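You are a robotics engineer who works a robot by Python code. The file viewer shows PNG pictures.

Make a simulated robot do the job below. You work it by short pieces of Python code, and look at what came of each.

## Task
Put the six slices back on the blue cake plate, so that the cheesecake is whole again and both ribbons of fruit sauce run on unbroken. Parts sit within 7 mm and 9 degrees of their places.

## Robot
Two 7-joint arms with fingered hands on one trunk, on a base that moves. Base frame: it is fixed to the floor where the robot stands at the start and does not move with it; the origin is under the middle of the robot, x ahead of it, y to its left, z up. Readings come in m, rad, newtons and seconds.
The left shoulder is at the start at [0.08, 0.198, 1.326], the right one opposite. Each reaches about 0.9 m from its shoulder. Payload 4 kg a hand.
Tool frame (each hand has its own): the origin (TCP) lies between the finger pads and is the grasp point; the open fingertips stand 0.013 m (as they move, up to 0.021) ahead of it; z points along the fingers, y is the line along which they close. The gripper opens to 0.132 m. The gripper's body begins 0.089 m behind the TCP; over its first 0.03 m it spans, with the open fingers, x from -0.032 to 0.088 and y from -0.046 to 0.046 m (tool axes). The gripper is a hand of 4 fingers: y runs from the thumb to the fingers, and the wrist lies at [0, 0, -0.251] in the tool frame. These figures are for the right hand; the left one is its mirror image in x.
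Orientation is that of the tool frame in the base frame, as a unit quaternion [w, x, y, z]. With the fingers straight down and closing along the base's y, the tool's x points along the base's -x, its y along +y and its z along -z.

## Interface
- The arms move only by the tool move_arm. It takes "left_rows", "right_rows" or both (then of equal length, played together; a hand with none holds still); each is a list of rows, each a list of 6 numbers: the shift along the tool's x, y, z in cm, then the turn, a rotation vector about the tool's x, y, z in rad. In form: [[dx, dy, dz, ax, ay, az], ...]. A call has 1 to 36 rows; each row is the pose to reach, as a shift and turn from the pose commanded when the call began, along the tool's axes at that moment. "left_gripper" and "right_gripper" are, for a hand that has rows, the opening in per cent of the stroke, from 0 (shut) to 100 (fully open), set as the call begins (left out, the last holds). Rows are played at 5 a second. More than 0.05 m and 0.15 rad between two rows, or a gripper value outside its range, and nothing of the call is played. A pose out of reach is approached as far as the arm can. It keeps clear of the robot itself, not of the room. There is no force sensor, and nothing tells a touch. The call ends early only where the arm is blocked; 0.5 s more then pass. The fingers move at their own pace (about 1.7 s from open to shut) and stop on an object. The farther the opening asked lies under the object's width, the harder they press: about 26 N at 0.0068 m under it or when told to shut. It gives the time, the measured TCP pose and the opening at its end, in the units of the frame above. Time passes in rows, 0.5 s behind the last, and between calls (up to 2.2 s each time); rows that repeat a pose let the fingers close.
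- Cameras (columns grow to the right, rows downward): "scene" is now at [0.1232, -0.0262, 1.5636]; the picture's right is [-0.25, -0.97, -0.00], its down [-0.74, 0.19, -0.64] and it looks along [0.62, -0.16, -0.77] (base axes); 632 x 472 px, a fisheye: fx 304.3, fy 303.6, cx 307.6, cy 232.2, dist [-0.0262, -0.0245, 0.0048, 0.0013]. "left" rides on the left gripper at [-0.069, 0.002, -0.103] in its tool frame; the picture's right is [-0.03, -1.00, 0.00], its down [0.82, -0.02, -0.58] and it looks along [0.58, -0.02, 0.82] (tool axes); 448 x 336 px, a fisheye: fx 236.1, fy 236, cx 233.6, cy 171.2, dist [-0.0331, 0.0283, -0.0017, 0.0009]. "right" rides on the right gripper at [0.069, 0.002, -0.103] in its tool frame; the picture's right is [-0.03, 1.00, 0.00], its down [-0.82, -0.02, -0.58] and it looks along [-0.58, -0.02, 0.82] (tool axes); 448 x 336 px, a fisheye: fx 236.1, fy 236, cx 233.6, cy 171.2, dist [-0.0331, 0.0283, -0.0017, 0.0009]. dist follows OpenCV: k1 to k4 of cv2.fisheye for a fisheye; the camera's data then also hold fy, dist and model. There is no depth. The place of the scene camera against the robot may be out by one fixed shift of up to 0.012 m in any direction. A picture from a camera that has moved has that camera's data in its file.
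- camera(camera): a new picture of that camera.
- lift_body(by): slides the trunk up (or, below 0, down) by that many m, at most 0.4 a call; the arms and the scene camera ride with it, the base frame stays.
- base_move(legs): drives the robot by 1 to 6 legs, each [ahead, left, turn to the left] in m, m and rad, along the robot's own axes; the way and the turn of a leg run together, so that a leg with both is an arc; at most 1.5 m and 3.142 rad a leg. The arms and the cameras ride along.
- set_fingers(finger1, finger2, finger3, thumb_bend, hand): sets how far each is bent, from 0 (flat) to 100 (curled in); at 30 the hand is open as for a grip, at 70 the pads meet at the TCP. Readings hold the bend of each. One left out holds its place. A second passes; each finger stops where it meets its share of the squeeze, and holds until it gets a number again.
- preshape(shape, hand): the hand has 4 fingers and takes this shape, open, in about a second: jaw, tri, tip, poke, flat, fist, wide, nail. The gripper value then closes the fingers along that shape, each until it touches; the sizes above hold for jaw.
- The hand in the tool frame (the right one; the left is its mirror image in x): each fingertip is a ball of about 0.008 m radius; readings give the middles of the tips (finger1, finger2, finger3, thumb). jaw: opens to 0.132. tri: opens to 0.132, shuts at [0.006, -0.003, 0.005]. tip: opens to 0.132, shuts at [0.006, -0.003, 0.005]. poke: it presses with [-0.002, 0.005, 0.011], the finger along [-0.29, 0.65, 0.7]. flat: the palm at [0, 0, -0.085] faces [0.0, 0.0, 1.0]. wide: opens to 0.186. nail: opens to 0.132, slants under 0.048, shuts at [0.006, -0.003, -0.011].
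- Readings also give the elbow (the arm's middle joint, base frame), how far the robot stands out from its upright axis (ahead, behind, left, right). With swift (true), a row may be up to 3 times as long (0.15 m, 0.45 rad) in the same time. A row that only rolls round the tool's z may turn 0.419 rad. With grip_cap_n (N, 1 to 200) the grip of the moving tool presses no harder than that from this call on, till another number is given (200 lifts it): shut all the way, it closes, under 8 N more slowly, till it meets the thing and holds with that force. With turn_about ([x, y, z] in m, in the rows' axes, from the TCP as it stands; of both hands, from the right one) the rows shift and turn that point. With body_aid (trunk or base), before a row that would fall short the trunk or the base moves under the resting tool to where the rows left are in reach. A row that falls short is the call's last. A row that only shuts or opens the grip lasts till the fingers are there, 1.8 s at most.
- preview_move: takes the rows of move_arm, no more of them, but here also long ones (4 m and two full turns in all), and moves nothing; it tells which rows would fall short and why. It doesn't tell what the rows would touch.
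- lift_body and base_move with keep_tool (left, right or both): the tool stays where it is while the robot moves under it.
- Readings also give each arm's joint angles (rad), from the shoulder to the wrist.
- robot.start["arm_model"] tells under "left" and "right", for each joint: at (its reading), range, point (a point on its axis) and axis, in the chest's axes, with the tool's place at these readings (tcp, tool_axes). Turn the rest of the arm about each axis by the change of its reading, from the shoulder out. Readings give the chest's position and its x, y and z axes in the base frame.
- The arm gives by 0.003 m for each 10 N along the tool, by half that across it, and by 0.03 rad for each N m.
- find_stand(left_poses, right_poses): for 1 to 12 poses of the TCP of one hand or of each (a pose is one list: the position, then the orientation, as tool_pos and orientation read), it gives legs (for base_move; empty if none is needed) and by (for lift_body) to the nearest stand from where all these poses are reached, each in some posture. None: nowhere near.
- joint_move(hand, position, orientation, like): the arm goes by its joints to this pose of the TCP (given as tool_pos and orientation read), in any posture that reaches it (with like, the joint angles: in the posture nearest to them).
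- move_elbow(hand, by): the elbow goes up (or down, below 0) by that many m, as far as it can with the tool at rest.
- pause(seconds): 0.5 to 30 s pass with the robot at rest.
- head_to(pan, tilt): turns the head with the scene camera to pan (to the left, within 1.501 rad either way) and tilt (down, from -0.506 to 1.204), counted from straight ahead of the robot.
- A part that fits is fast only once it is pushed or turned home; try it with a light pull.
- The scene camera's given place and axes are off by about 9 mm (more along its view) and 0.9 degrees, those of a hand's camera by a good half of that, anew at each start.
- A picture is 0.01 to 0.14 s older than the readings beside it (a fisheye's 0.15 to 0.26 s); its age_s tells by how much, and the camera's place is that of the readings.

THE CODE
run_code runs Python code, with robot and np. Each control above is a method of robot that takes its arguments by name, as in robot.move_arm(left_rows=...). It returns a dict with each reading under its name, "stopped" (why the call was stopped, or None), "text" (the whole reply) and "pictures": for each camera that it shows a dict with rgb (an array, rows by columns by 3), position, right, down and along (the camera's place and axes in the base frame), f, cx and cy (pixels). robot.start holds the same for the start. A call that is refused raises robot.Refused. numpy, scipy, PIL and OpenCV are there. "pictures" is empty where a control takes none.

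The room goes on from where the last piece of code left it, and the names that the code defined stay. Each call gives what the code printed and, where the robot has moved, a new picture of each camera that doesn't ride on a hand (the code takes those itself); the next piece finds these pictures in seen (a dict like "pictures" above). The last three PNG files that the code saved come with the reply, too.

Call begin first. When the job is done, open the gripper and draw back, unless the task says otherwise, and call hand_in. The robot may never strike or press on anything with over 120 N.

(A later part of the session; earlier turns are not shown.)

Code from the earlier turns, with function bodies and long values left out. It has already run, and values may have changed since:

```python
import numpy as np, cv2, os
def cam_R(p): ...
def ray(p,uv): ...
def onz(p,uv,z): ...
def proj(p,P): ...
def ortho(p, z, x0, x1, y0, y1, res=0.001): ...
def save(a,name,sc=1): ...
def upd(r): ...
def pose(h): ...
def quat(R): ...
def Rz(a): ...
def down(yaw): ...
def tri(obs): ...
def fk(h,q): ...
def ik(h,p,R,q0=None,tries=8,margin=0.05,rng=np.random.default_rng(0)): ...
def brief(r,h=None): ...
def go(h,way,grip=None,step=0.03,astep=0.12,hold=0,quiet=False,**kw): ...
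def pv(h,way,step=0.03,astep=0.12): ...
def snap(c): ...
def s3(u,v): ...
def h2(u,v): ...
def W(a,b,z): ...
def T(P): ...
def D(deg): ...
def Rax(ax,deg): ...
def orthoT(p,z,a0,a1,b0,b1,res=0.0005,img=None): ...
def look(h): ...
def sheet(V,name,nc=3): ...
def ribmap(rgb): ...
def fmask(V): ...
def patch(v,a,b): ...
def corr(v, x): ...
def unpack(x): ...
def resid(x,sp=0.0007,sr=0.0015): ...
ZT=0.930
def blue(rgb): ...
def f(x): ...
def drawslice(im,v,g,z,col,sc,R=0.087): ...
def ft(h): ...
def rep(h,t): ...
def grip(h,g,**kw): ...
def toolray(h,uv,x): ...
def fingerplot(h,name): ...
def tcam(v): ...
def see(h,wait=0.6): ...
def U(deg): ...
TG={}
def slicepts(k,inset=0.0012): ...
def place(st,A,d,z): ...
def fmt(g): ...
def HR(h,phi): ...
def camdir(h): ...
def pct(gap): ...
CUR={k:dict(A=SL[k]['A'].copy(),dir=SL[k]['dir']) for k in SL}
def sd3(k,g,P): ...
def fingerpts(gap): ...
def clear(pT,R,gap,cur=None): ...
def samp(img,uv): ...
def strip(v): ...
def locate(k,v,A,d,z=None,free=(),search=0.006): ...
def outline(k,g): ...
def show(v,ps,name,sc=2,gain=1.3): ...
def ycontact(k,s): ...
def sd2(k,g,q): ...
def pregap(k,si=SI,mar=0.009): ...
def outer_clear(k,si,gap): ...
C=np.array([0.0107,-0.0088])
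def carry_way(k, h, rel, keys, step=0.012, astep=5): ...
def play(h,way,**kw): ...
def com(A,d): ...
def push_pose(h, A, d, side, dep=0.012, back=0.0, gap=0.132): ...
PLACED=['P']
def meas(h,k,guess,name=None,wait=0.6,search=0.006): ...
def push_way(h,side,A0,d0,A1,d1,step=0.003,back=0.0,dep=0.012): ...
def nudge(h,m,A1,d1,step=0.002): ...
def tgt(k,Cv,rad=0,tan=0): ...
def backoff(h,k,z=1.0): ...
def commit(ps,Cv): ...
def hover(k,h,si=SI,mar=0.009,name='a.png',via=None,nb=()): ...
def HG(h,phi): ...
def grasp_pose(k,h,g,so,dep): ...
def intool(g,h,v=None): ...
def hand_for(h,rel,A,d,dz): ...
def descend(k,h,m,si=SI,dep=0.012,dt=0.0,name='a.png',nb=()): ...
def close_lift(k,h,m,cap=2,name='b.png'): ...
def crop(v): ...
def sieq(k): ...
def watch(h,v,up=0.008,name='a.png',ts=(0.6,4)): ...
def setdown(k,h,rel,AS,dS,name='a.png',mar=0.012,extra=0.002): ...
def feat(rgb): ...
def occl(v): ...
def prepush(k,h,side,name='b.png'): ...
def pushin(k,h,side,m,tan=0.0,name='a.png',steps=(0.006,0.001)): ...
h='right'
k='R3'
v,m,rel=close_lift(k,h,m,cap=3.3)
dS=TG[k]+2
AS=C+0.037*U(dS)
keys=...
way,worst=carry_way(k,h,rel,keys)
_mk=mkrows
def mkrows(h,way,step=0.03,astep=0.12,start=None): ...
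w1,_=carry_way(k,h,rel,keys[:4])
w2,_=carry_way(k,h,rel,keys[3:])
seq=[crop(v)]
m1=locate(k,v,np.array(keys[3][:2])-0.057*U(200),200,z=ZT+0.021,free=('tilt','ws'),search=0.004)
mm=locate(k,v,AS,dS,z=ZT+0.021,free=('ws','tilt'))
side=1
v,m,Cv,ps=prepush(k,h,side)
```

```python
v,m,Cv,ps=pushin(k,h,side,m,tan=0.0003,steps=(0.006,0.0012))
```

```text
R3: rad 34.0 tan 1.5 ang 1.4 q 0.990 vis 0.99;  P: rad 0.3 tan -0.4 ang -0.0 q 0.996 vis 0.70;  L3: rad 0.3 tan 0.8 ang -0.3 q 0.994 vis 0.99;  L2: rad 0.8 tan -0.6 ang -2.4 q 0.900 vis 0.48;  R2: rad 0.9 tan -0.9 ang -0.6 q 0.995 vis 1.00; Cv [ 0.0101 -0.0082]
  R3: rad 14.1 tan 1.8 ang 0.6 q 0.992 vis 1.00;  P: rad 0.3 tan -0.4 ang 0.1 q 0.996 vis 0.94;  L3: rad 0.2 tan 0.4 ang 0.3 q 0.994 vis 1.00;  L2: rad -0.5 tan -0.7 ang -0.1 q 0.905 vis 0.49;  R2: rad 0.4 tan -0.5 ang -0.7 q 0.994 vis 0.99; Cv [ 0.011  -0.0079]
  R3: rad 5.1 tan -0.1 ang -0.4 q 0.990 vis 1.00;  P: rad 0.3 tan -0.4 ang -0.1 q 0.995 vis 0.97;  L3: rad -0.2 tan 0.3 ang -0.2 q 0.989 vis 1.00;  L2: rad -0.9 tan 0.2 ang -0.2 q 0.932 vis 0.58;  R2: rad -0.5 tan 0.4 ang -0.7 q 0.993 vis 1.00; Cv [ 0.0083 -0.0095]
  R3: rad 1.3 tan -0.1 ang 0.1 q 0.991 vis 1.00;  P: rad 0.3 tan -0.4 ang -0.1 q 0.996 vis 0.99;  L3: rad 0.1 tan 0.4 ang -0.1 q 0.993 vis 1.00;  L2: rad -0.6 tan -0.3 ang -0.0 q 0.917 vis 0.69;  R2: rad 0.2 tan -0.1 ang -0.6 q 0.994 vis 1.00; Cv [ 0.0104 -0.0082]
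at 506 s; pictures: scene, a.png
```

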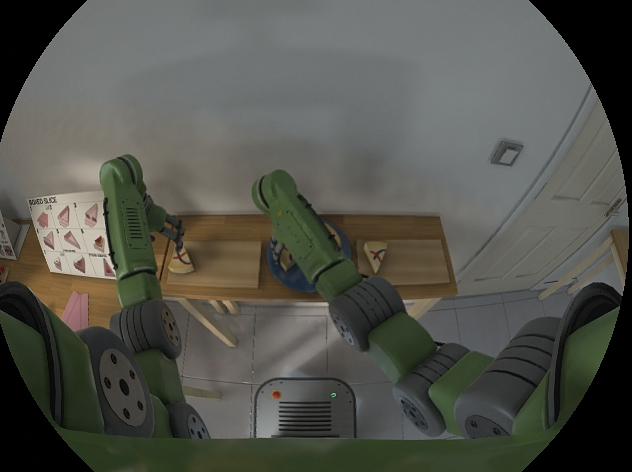

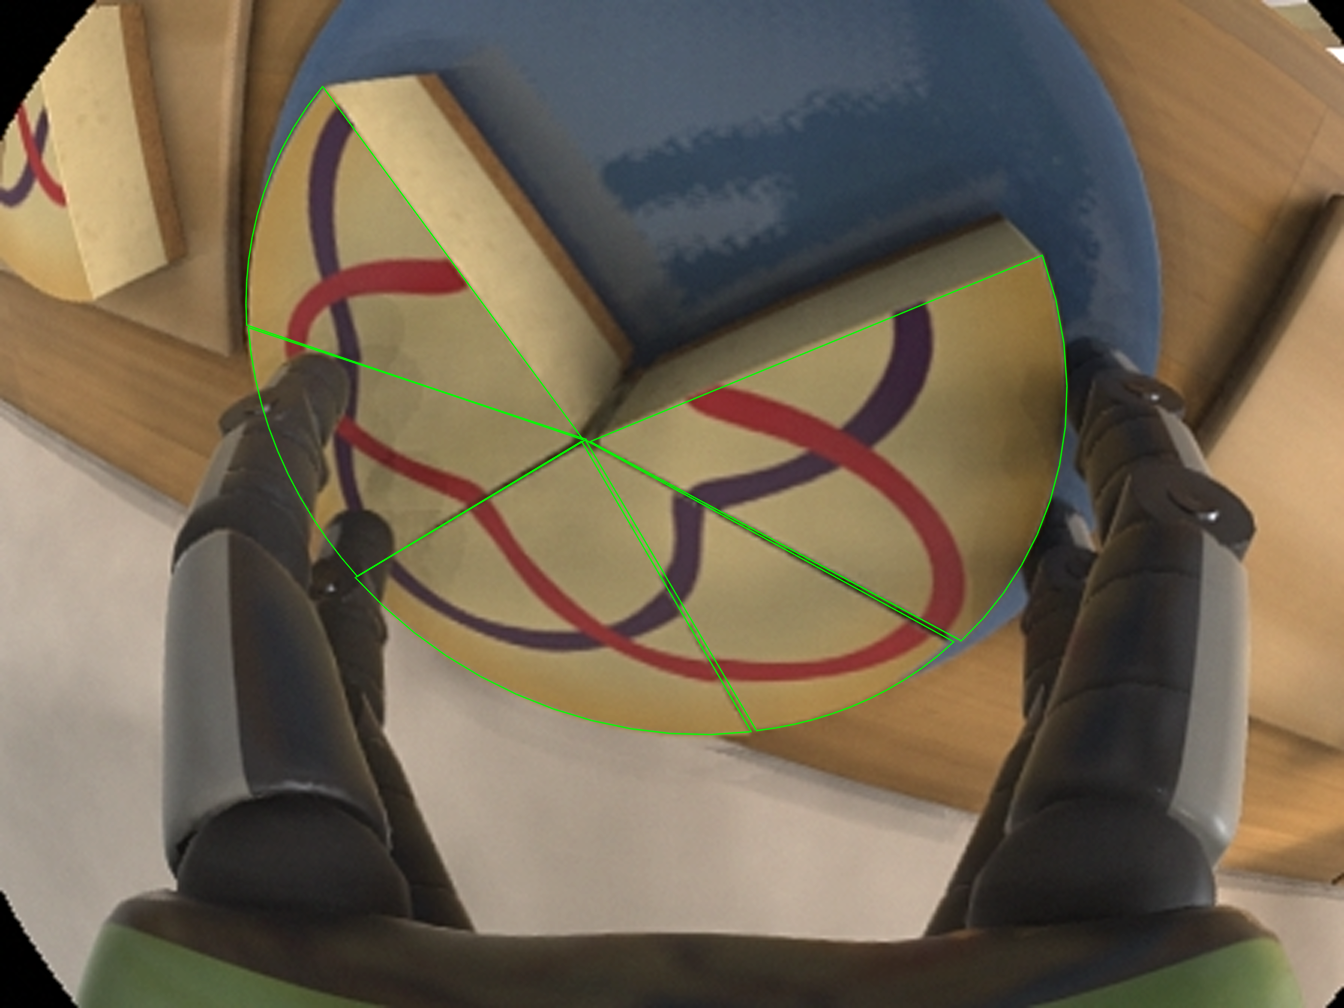

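```python
g=nudge(h,m,tgt(k,Cv,0.0003,-0.0003),TG[k]-0.4); v,m,Cv,ps=meas(h,k,g,search=0.002)
backoff(h,k); v,m,Cv,ps=meas(h,k,m,'c.png'); commit(ps,Cv); PLACED.append(k)
go(h,[(W(-0.04,-0.12,1.02),HR(h,270))],quiet=True,astep=0.14)
k='R1'; SI=0.0548
v,m=hover(k,h,si=SI,mar=0.013,nb=()); brief({'text':''},h)
assert m['q']>0.95 and np.linalg.norm(m['A']-CUR[k]['A'])<0.005
CUR[k]=m
v,m=descend(k,h,m,si=SI,dep=0.013)
v,m,rel=close_lift(k,h,m,cap=3)
```

```text
R3: rad 1.6 tan 0.4 ang 0.2 q 0.992 vis 1.00;  P: rad 0.3 tan -0.4 ang 0.1 q 0.997 vis 1.00;  L3: rad 0.5 tan 0.8 ang -0.2 q 0.993 vis 1.00;  L2: rad 0.0 tan -1.3 ang 0.3 q 0.942 vis 0.68;  R2: rad 1.2 tan -0.7 ang -0.5 q 0.994 vis 1.00; Cv [ 0.0103 -0.0072]
  R3: rad 1.0 tan -0.1 ang 0.0 q 0.998 vis 1.00;  P: rad 0.3 tan -0.4 ang -0.1 q 0.998 vis 1.00;  L3: rad 0.2 tan 0.4 ang -0.0 q 0.993 vis 1.00;  L2: rad -0.2 tan -0.8 ang 0.2 q 0.994 vis 1.00;  R2: rad 0.5 tan -0.2 ang -0.6 q 0.997 vis 1.00; Cv [ 0.0094 -0.0078]
seen {'A': [-0.063, -0.1947], 'dir': 356.5731, 'z': 0.93, 'tilt': 0.0, 'ws': 0.9894, 'q': 0.9963, 'vis': 1.0} shift [0.0019 0.0007] {'so': 0.089, 't': 0.0001, 'ang': 0.1096, 'dz': -0.0332}
clear {'R1': 2.4, 'wall_a': 0.043}
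right [ 0.7361 -0.2572  0.9632] yaw 165.9 z [-0.    -0.004 -1.   ] gap 0.0587 q [0.01, -0.188, 1.384, 0.438, 2.478, 1.997, -2.18]
down {'A': [-0.0639, -0.1938], 'dir': 356.5696, 'z': 0.93, 'tilt': 0.0, 'ws': 0.9756, 'q': 0.9849, 'vis': 1.0} {'so': 0.0905, 't': 0.0002, 'ang': -0.1354, 'dz': 0.0082}
grip [ 0.0084  0.0283 -0.0293 -0.006 ] {'A': [-0.0666, -0.1946], 'dir': 357.5241, 'z': 0.93, 'tilt': 0.0, 'ws': 0.9292, 'q': 0.9805, 'vis': 1.0} {'so': 0.0931, 't': -0.0006, 'ang': 0.8192, 'dz': 0.0085}
lift [ 0.0077  0.0269 -0.0294 -0.006 ] {'A': [-0.0657, -0.1959], 'dir': 358.0035, 'z': 0.9375, 'tilt': 4.4981, 'ws': 0.8454, 'q': 0.9797, 'vis': 1.0} {'so': 0.0946, 't': -0.0006, 'ang': 1.2985, 'dz': 0.0074}
at 529 s; pictures: scene, c.png, a.png, b.png
```

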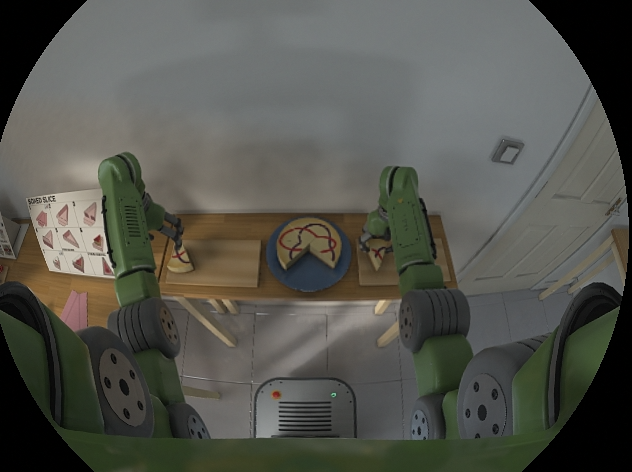

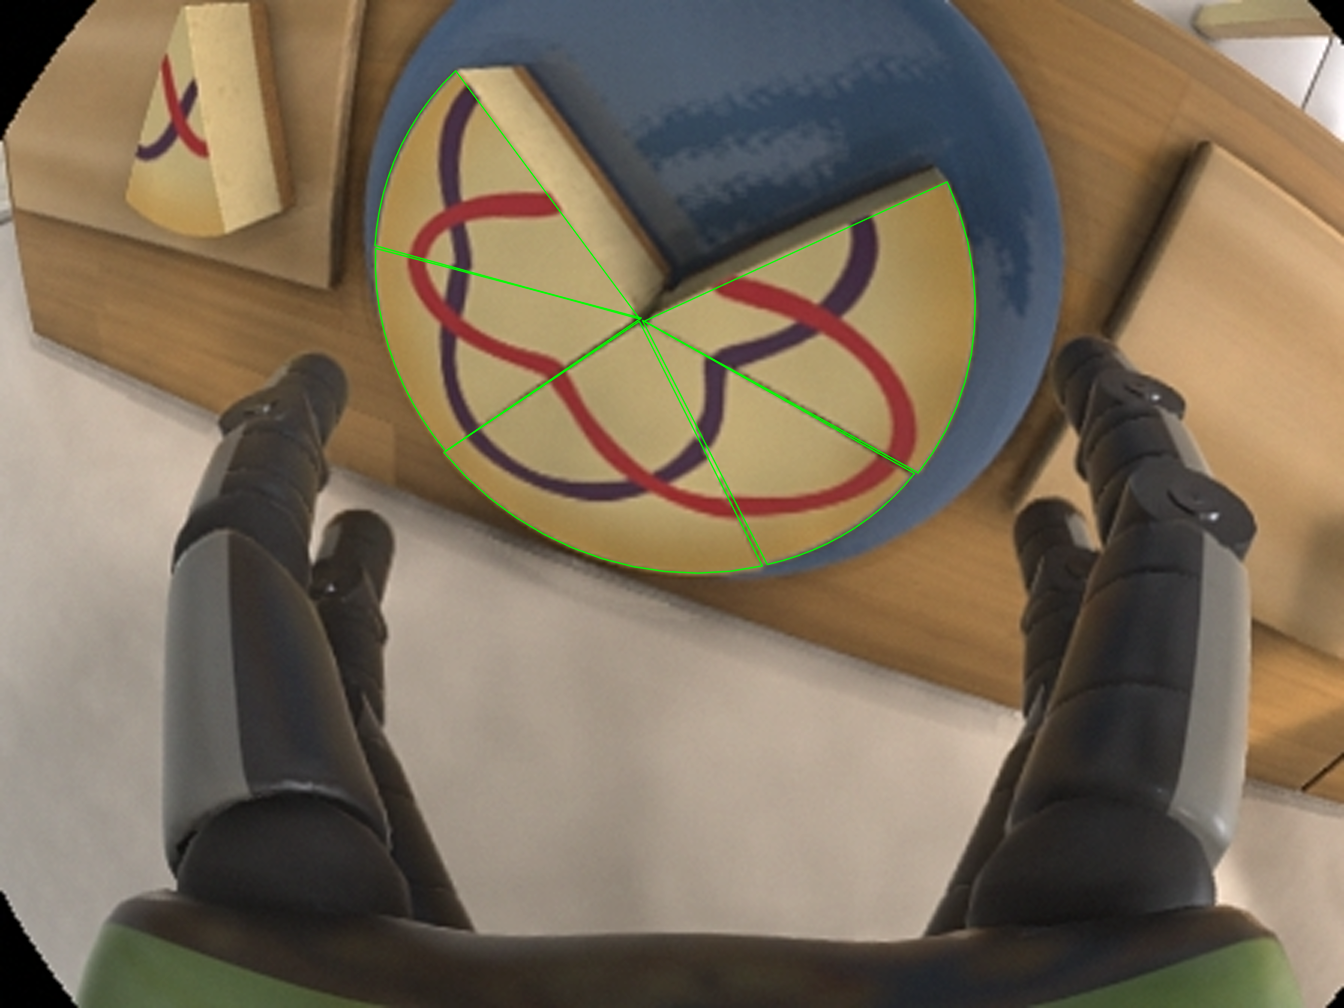

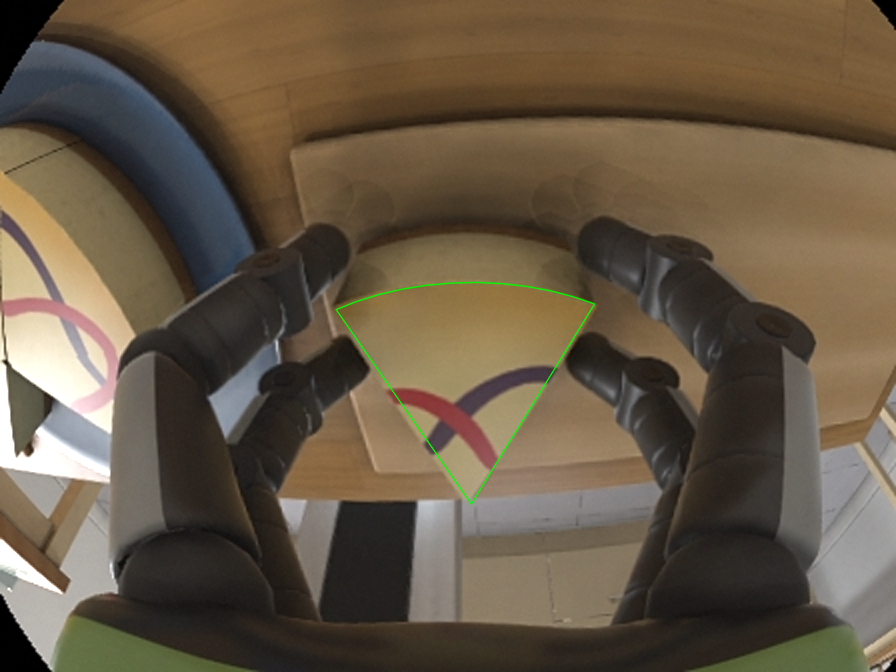

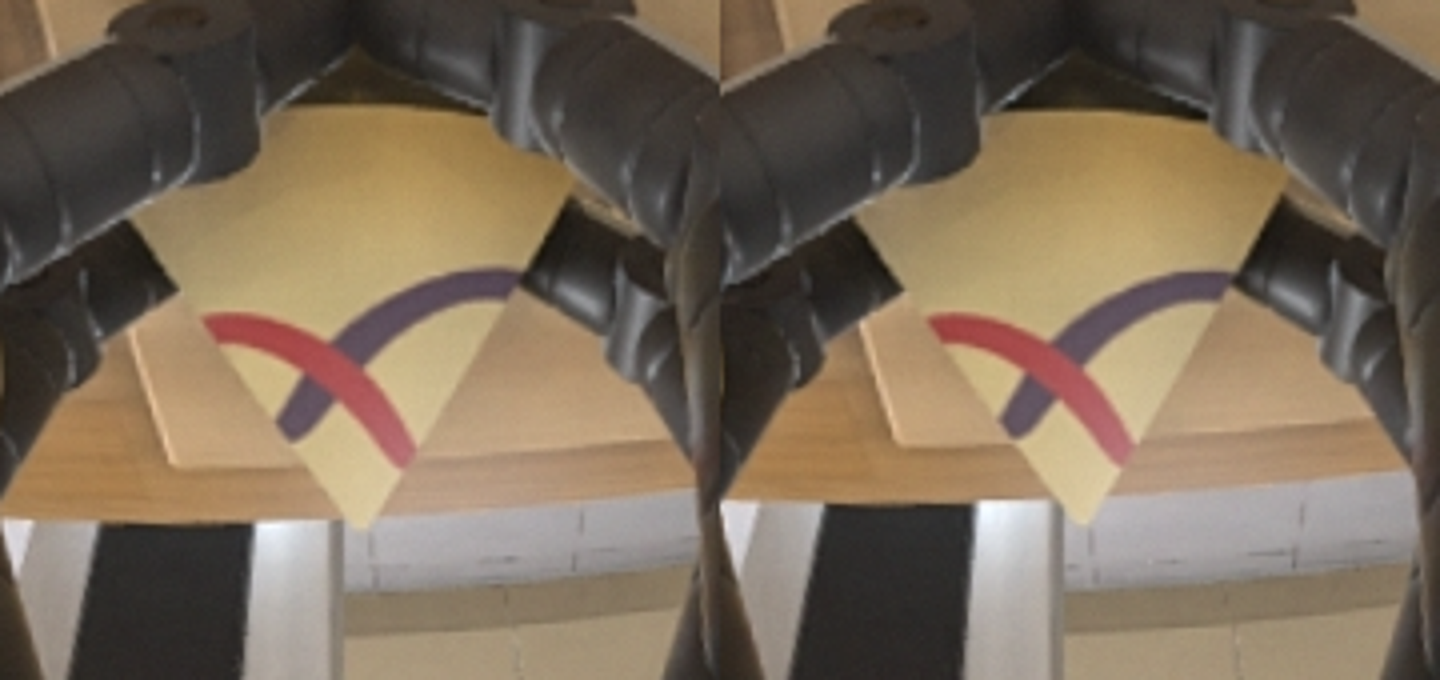

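```python
dS=TG[k]+2; AS=C+0.039*U(dS); c0=com(m['A'],m['dir'])
keys=[(*c0,m['dir'],0.008),(*c0,m['dir'],0.018),(-0.025,-0.23,335,0.018),(-0.035,-0.22,200,0.018),(-0.04,-0.19,200,0.058),(-0.075,-0.03,175,0.058),(*com(AS,dS),dS,0.058),(*com(AS,dS),dS,0.018)]
way,worst=carry_way(k,h,rel,keys); print(len(way),worst,carry_way(k,h,rel,[keys[-1],(*keys[-1][:3],-0.002)])[1])
r=robot.preview_move(right_rows=mkrows(h,way[3::4]+[way[-1]],1,1)); print(r['text']); assert 'every row' in r['text']
w1,_=carry_way(k,h,rel,keys[:4]); w2,_=carry_way(k,h,rel,keys[3:])
seq=[crop(v)]; play(h,w1); v=see(h); seq.append(crop(v)); save(np.hstack(seq),'a.png',3)
m1=locate(k,v,np.array(keys[3][:2])-0.057*U(200),200,z=ZT+0.017,free=('tilt','ws'),search=0.004); print(ft(h)[:,1],fmt(m1),fmt(intool(m1,h)))
```

```text
61 {'wall_a': 0.059, 's_L2': 23.5, 's_R2': 19.0, 's_R3': 16.4, 'R3': 7.5} {'R3': 6.6, 'wall_a': -0.044, 's_R3': 16.4}
every row is in reach
right fingertips at the last pose, as now bent (base frame): [[0.665, 0.006, 0.934], [0.705, 0.003, 0.934], [0.676, -0.045, 0.933], [0.656, -0.006, 0.934]]
   right joints allow a turn about the tool's z of: [2.793, -3.491]
right [ 0.6715 -0.2713  0.9393] yaw 8.5 z [ 0.006 -0.002 -1.   ] gap 0.0148 q [0.08, -0.379, 1.117, 1.009, 2.389, 2.161, 0.405]
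[ 0.007   0.0269 -0.0294 -0.006 ] {'A': [0.0183, -0.1991], 'dir': 200.1725, 'z': 0.947, 'tilt': 1.9374, 'ws': 0.9005, 'q': 0.9954, 'vis': 1.0} {'so': 0.094, 't': -0.0009, 'ang': 1.083, 'dz': 0.0077}
at 537 s; pictures: scene, a.png
```

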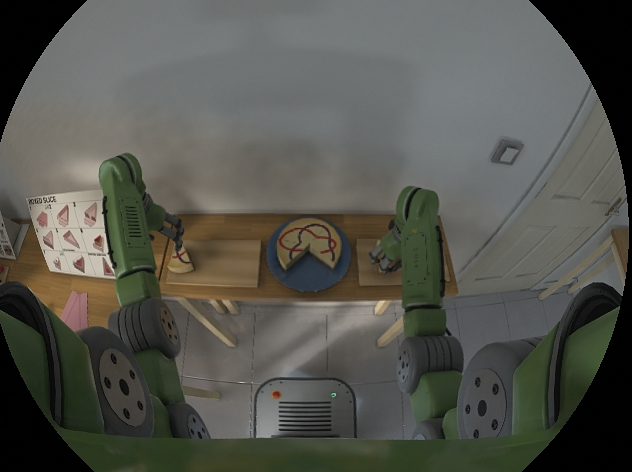

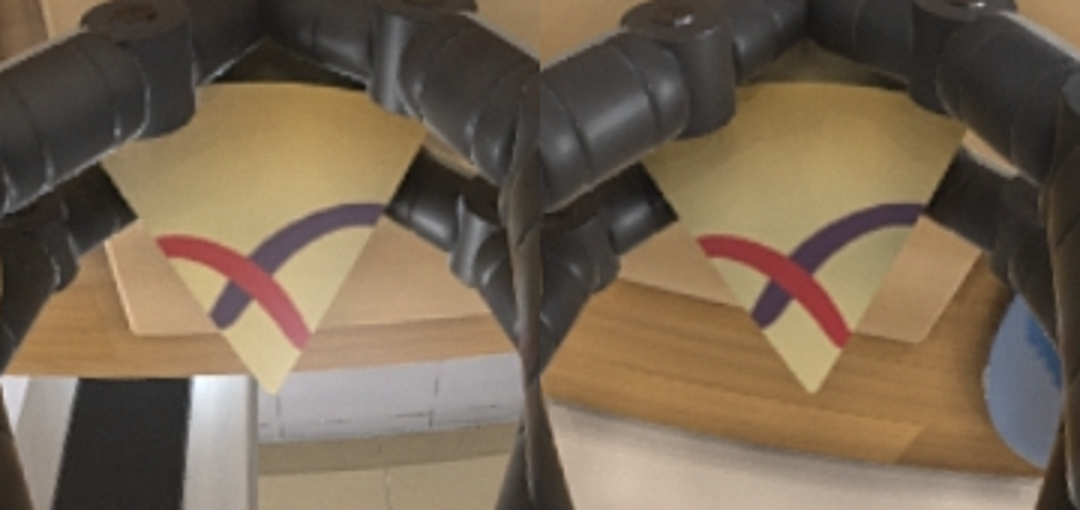

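```python
_go=go
def go(h,way,**kw):
    r=_go(h,way,**kw)
    if r.get('stopped') or 'short' in r['text']: print(r['text']); raise RuntimeError('short or stopped')
    return r
play(h,w2)
v=see(h); mm=locate(k,v,AS,dS,z=ZT+0.017,free=('ws','tilt')); print(fmt(mm),fmt(intool(mm,h))); assert mm['q']>0.93
v,m=setdown(k,h,rel,AS,dS,extra=0.001,mar=0.010)
side=1; v,m,Cv,ps=prepush(k,h,side)
```

```text
right joints allow a turn about the tool's z of: [1.396, -4.887]
right [ 0.6748 -0.0116  0.9397] yaw -31.2 z [ 0.002  0.008 -1.   ] gap 0.0148 q [-0.581, -0.169, 0.815, 1.161, 2.332, 2.26, 1.7]
{'A': [-0.024, 0.0055], 'dir': 160.2335, 'z': 0.947, 'tilt': 2.8629, 'ws': 0.897, 'q': 0.9943, 'vis': 0.9856} {'so': 0.0958, 't': -0.0009, 'ang': 1.2097, 'dz': 0.0055}
set {'A': [-0.0251, 0.0026], 'dir': 159.5229, 'z': 0.93, 'tilt': 0.0, 'ws': 1.0088, 'q': 0.9867, 'vis': 0.9668} {'so': 0.0948, 't': -0.0005, 'ang': 0.6097, 'dz': 0.0095}
released {'A': [-0.0242, 0.0021], 'dir': 159.5798, 'z': 0.93, 'tilt': 0.0, 'ws': 1.0189, 'q': 0.9891, 'vis': 0.9672} {'so': 0.0968, 't': -0.001, 'ang': 0.6662, 'dz': 0.0111}
  R1: rad 36.8 tan 2.8 ang 2.0 q 0.996 vis 0.98;  P: rad 0.3 tan -0.4 ang -0.9 q 0.978 vis 0.86;  L3: rad 0.2 tan 0.5 ang -0.6 q 0.994 vis 1.00;  L2: rad -0.1 tan -0.9 ang 0.2 q 0.993 vis 1.00;  R2: rad 0.9 tan -0.3 ang -0.5 q 0.995 vis 1.00;  R3: rad 0.8 tan -0.2 ang 0.0 q 0.998 vis 0.99; Cv [ 0.0103 -0.0077]
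start {'L2': 10.8, 'L3': 10.8, 'P': 11.3, 'R1': 7.9, 'R2': 10.8, 'R3': 12.6, 'wall_a': 0.03} end {'L2': 10.8, 'P': 10.8, 'R3': 11.9, 'wall_a': 0.072}
at 560 s; pictures: scene, a.png, b.png
```

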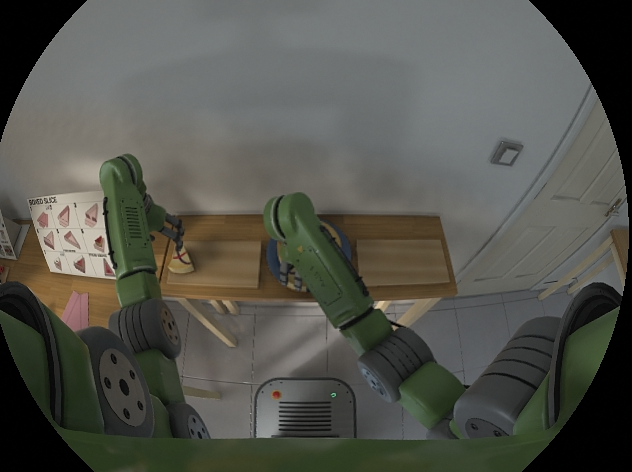

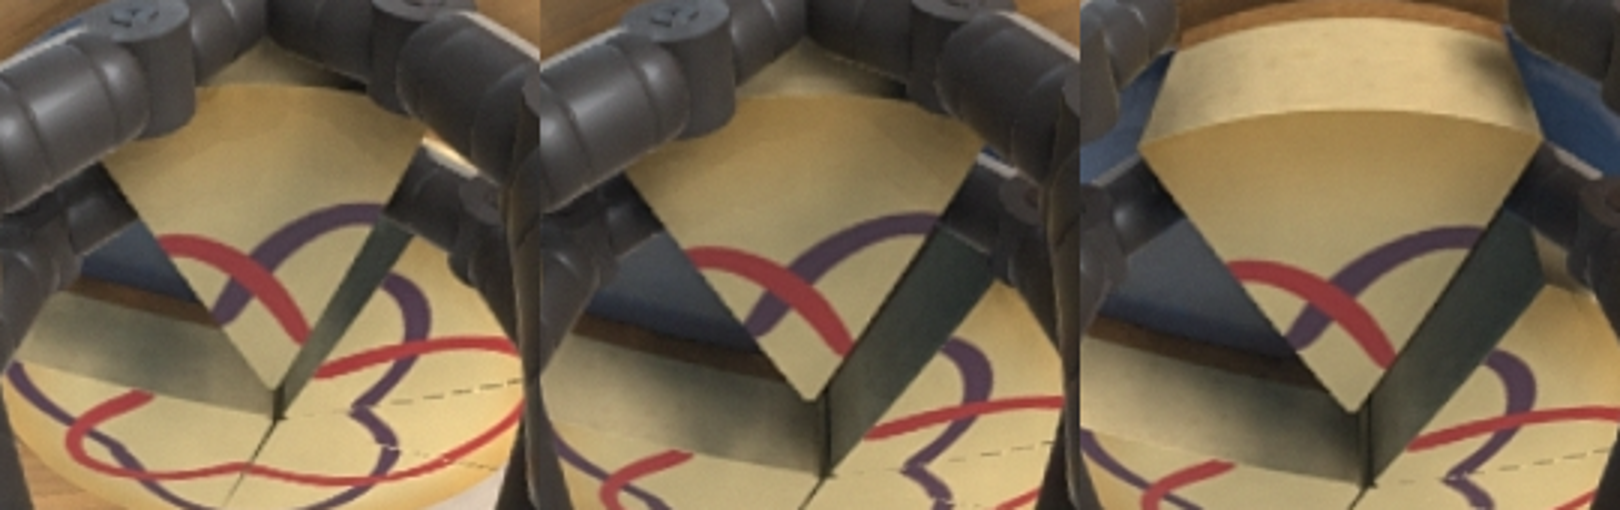

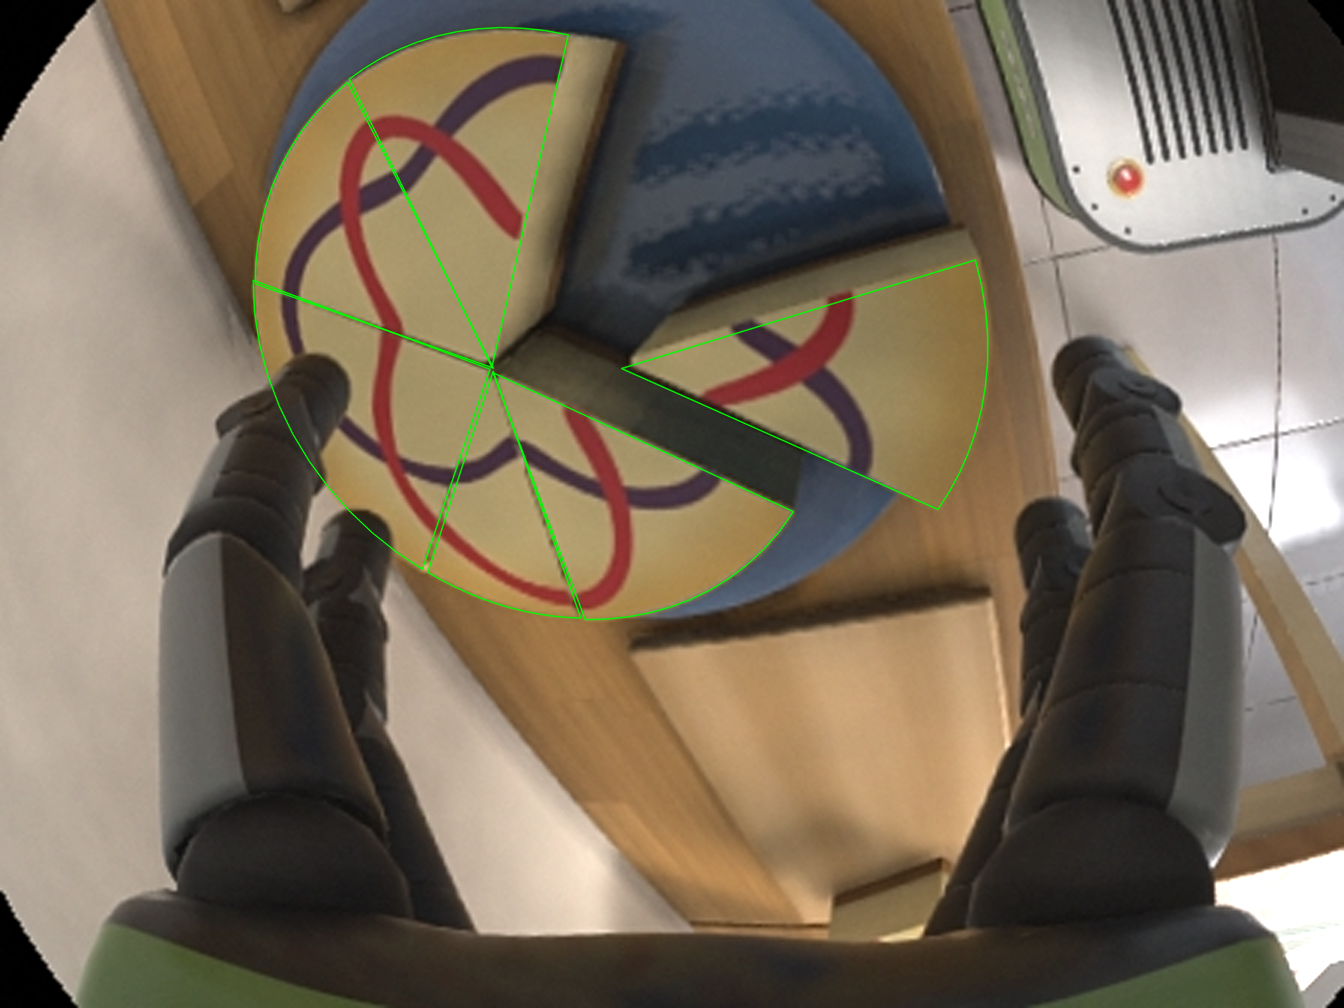

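```python
def meas(h,k,guess,name=None,wait=0.6,search=0.006):
    v=see(h,wait); m=locate(k,v,guess['A'],guess['dir'],search=search); ps={k:m}; offs=[]
    for kk in PLACED:
        if kk==k: continue
        g=locate(kk,v,CUR[kk]['A'],CUR[kk]['dir'],search=0.002); ps[kk]=g
        if g['q']>0.98 and g['vis']>0.85: offs.append(com(g['A'],g['dir'])-com(CUR[kk]['A'],CUR[kk]['dir']))
    Cv=C+np.mean(offs,0)
    for kk,g in ps.items():
        u=U(TG[kk]); d=g['A']-Cv
        if kk==k or (g['q']>0.98 and g['vis']>0.85): print(f"  {kk}: rad {1000*d@u:.1f} tan {1000*(d@[-u[1],u[0]]):.1f} ang {(g['dir']-TG[kk]+180)%360-180:.1f}",end=';')
    print(' q %.3f'%m['q'],'Cv',Cv.round(4))
    if name: show(v,ps,name,3)
    return v,m,Cv,ps
def commit(ps,Cv):
    for kk,g in ps.items():
        if g['q']>0.98 and g['vis']>0.85: CUR[kk]=dict(A=g['A']-Cv+C,dir=g['dir'])
v,m,Cv,ps=pushin(k,h,side,m,tan=0.0,steps=(0.006,0.001))
```

```text
R1: rad 36.9 tan 2.7 ang 1.9;  L3: rad 0.7 tan -0.4 ang 0.8;  R2: rad 1.0 tan -0.4 ang -0.6;  R3: rad 1.0 tan -0.2 ang 0.0; q 0.993 Cv [ 0.0098 -0.0081]
  R1: rad 15.4 tan 0.2 ang 2.8;  L3: rad 0.4 tan 0.6 ang -0.6;  L2: rad -0.3 tan -0.9 ang 0.2;  R2: rad 0.7 tan -0.4 ang -0.5;  R3: rad 1.1 tan -0.2 ang 0.1; q 0.992 Cv [ 0.0098 -0.0088]
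  R1: rad 4.1 tan 0.4 ang 0.0;  L3: rad 0.3 tan 0.5 ang -0.2;  L2: rad -0.3 tan -0.8 ang 0.2;  R2: rad 0.6 tan -0.3 ang -0.4;  R3: rad 1.0 tan -0.2 ang 0.1; q 0.990 Cv [ 0.0097 -0.0087]
  R1: rad 1.5 tan 0.3 ang -0.3;  L3: rad -0.1 tan 0.6 ang -0.3;  L2: rad -0.8 tan -0.8 ang 0.3;  R2: rad 0.2 tan -0.4 ang -0.4;  R3: rad 0.5 tan -0.2 ang 0.1; q 0.989 Cv [ 0.0097 -0.0092]
at 569 s; pictures: scene, a.png
```

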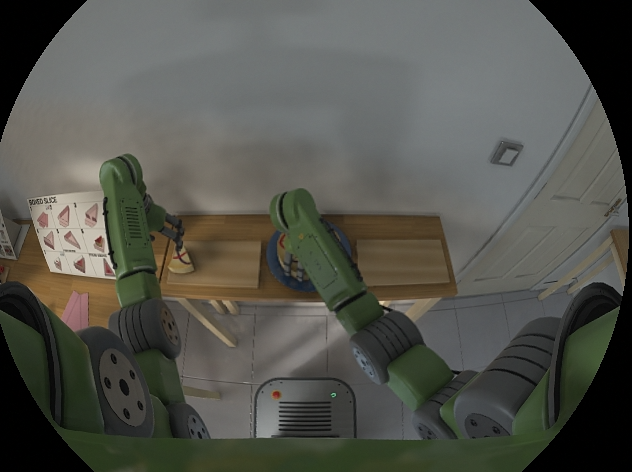

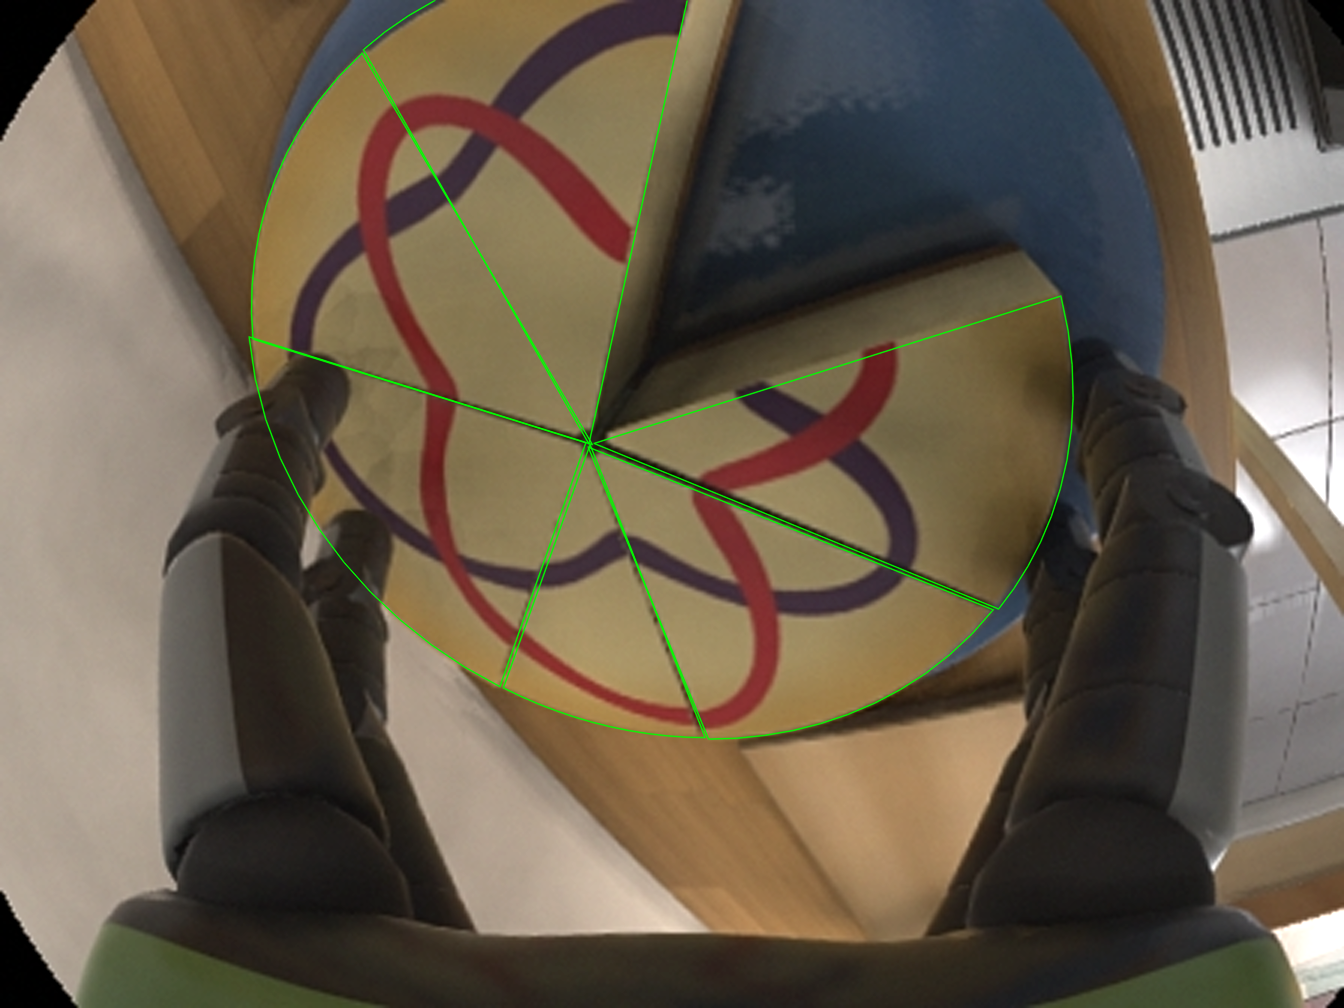

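```python
g=nudge(h,m,tgt(k,Cv,-0.0002,-0.0009),TG[k]-0.4); v,m,Cv,ps=meas(h,k,g,search=0.002)
backoff(h,k); v,m,Cv,ps=meas(h,k,m,'c.png'); commit(ps,Cv); PLACED.append(k)
go(h,[(W(-0.05,-0.05,1.04),HR(h,220)),(W(-0.05,-0.33,1.04),HR(h,180))],quiet=True)
k='L1'; h='left'; SI=0.0538
v,m=hover(k,h,si=SI,mar=0.013,nb=()); brief({'text':''},h)
assert m['q']>0.95 and np.linalg.norm(m['A']-CUR[k]['A'])<0.005
CUR[k]=m
v,m=descend(k,h,m,si=SI,dep=0.0135)
v,m,rel=close_lift(k,h,m,cap=3)
```

```text
R1: rad -0.7 tan -0.7 ang -0.0;  L3: rad 0.2 tan 0.5 ang -0.3;  L2: rad -0.5 tan -0.9 ang 0.4;  R2: rad 0.5 tan -0.5 ang -0.4;  R3: rad 0.8 tan -0.2 ang 0.1; q 0.990 Cv [ 0.0088 -0.0094]
  R1: rad -0.7 tan -0.9 ang -0.2;  P: rad 0.2 tan -0.2 ang -0.5;  L3: rad 0.2 tan 0.6 ang -0.6;  L2: rad -0.5 tan -0.8 ang 0.1;  R2: rad 0.4 tan -0.3 ang -0.8;  R3: rad 0.9 tan -0.2 ang -0.2; q 0.996 Cv [ 0.0097 -0.0098]
seen {'A': [0.0188, 0.3655], 'dir': 185.8371, 'z': 0.93, 'tilt': 0.0, 'ws': 0.997, 'q': 0.9946, 'vis': 1.0} shift [-0.0012  0.    ] {'so': 0.0896, 't': 0.0007, 'ang': -0.0624, 'dz': -0.0336}
clear {'L1': 2.8, 'wall_a': -0.017}
left [0.7794 0.3023 0.9636] yaw 175.3 z [ 0.002 -0.002 -1.   ] gap 0.0651 q [0.391, -0.297, 1.257, 0.761, 2.412, 2.128, 0.552]
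down {'A': [0.0178, 0.3664], 'dir': 185.8857, 'z': 0.93, 'tilt': 0.0, 'ws': 0.996, 'q': 0.9916, 'vis': 0.9994} {'so': 0.0901, 't': 0.0001, 'ang': -0.0138, 'dz': 0.0087}
grip [ 0.0092  0.034  -0.0336 -0.0039] {'A': [0.0213, 0.3657], 'dir': 185.4865, 'z': 0.93, 'tilt': 0.0, 'ws': 0.9783, 'q': 0.9908, 'vis': 0.9761} {'so': 0.0935, 't': 0.0011, 'ang': -0.413, 'dz': 0.009}
lift [ 0.0092  0.0332 -0.0328 -0.0039] {'A': [0.0237, 0.3633], 'dir': 185.4792, 'z': 0.9375, 'tilt': 2.8798, 'ws': 0.9053, 'q': 0.9918, 'vis': 0.9931} {'so': 0.0947, 't': 0.0008, 'ang': -0.4202, 'dz': 0.0077}
at 590 s; pictures: scene, c.png, a.png, b.png
```

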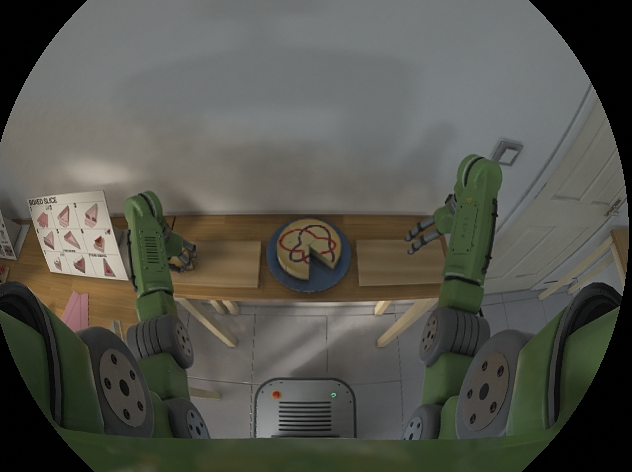

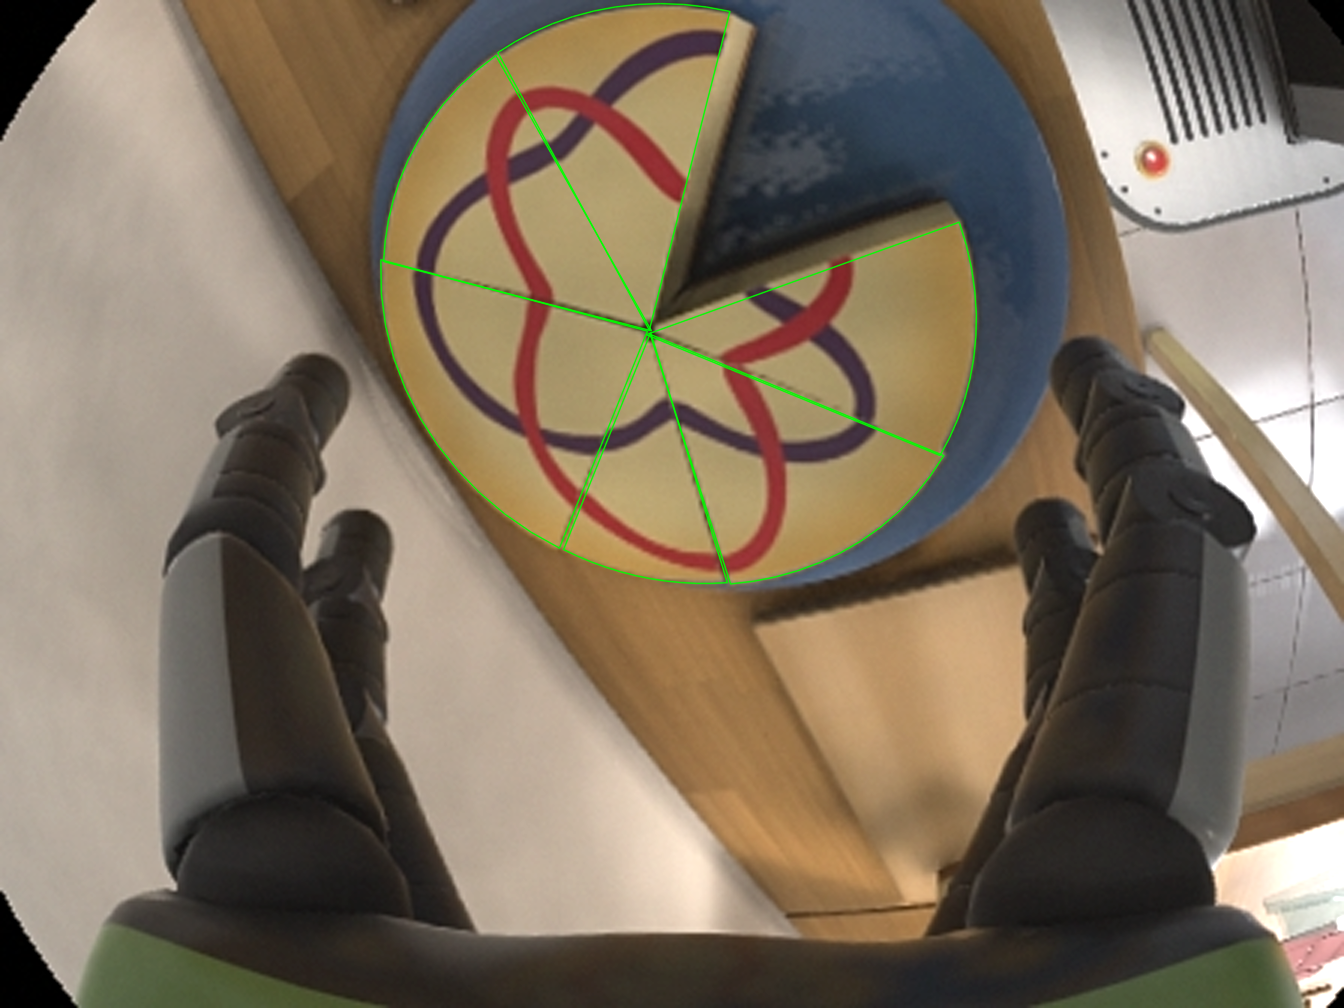

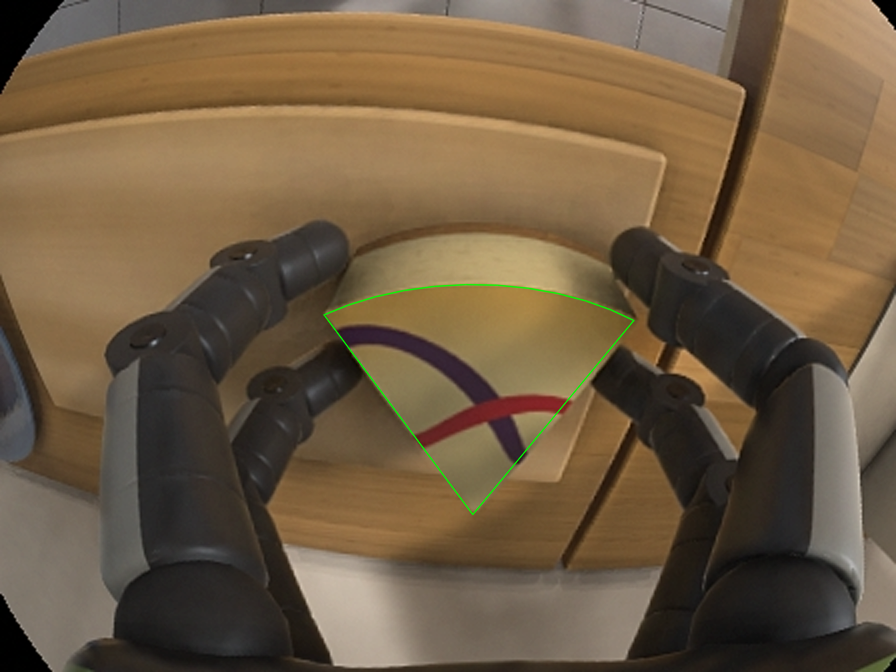

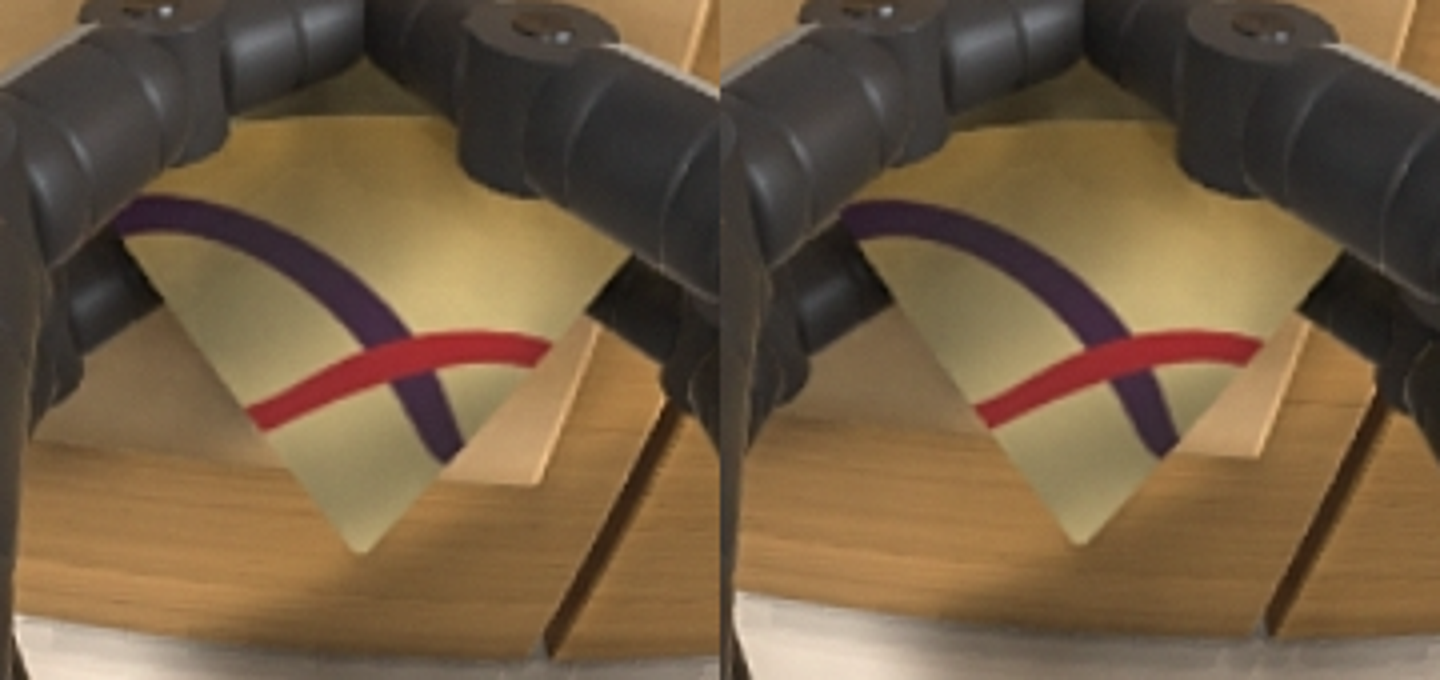

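```python
dS=204.7; AS=C+0.040*U(dS); c0=com(m['A'],m['dir'])
keys=[(*c0,m['dir'],0.008),(*c0,m['dir'],0.02),(-0.04,0.19,195,0.02),(-0.045,0.17,200,0.06),(-0.075,0.0,dS,0.06),(*com(AS,dS),dS,0.06),(*com(AS,dS),dS,0.02)]
way,worst=carry_way(k,h,rel,keys); print(len(way),worst,carry_way(k,h,rel,[keys[-1],(*keys[-1][:3],-0.002)])[1])
r=robot.preview_move(left_rows=mkrows(h,way[3::4]+[way[-1]],1,1)); print(r['text']); assert 'every row' in r['text']
w1,_=carry_way(k,h,rel,keys[:3]); w2,_=carry_way(k,h,rel,keys[2:])
play(h,w1); v=see(h)
m1=locate(k,v,np.array(keys[2][:2])-0.057*U(195),195,z=ZT+0.019,free=('tilt','ws'),search=0.004); print(ft(h)[:,1],fmt(m1),fmt(intool(m1,h)))
assert m1['q']>0.95 and abs(m1['tilt'])<7
play(h,w2)
v=see(h); mm=locate(k,v,AS,dS,z=ZT+0.019,free=('ws','tilt')); print(fmt(mm),fmt(intool(mm,h))); show(v,{**{kk:CUR[kk] for kk in PLACED},k:mm},'a.png',3)
```

```text
44 {'wall_a': -0.011, 's_R1': 17.6, 's_R3': 21.0, 's_R2': 16.3, 'R1': 12.7, 'R2': 10.3} {'R1': 11.8, 'R2': 9.2, 'wall_a': -0.039, 's_R1': 17.6, 's_R2': 16.3}
every row is in reach
left fingertips at the last pose, as now bent (base frame): [[0.648, -0.11, 0.934], [0.689, -0.124, 0.934], [0.672, -0.06, 0.934], [0.644, -0.098, 0.934]]
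   left joints allow a turn about the tool's z of: [4.189, -1.92]
left [0.741  0.1355 0.9398] yaw -175.3 z [-0.006  0.002 -1.   ] gap 0.014 q [-0.035, -0.422, 1.183, 0.956, 2.407, 2.133, 1.138]
[ 0.0092  0.0311 -0.0328 -0.0039] {'A': [0.0133, 0.2071], 'dir': 194.8705, 'z': 0.949, 'tilt': 5.8598, 'ws': 0.8632, 'q': 0.9871, 'vis': 0.9947} {'so': 0.0931, 't': 0.0008, 'ang': -0.4296, 'dz': 0.0091}
   left joints allow a turn about the tool's z of: [5.061, -1.222]
left [ 0.6629 -0.1002  0.9394] yaw -165.1 z [ 0.004  0.003 -1.   ] gap 0.014 q [-0.644, -0.141, 0.974, 0.894, 2.398, 2.14, 1.918]
{'A': [-0.0255, -0.0268], 'dir': 205.1119, 'z': 0.949, 'tilt': 7.8532, 'ws': 0.8341, 'q': 0.9873, 'vis': 0.9964} {'so': 0.0925, 't': 0.0007, 'ang': -0.4196, 'dz': 0.0095}
at 602 s; pictures: scene, a.png
```

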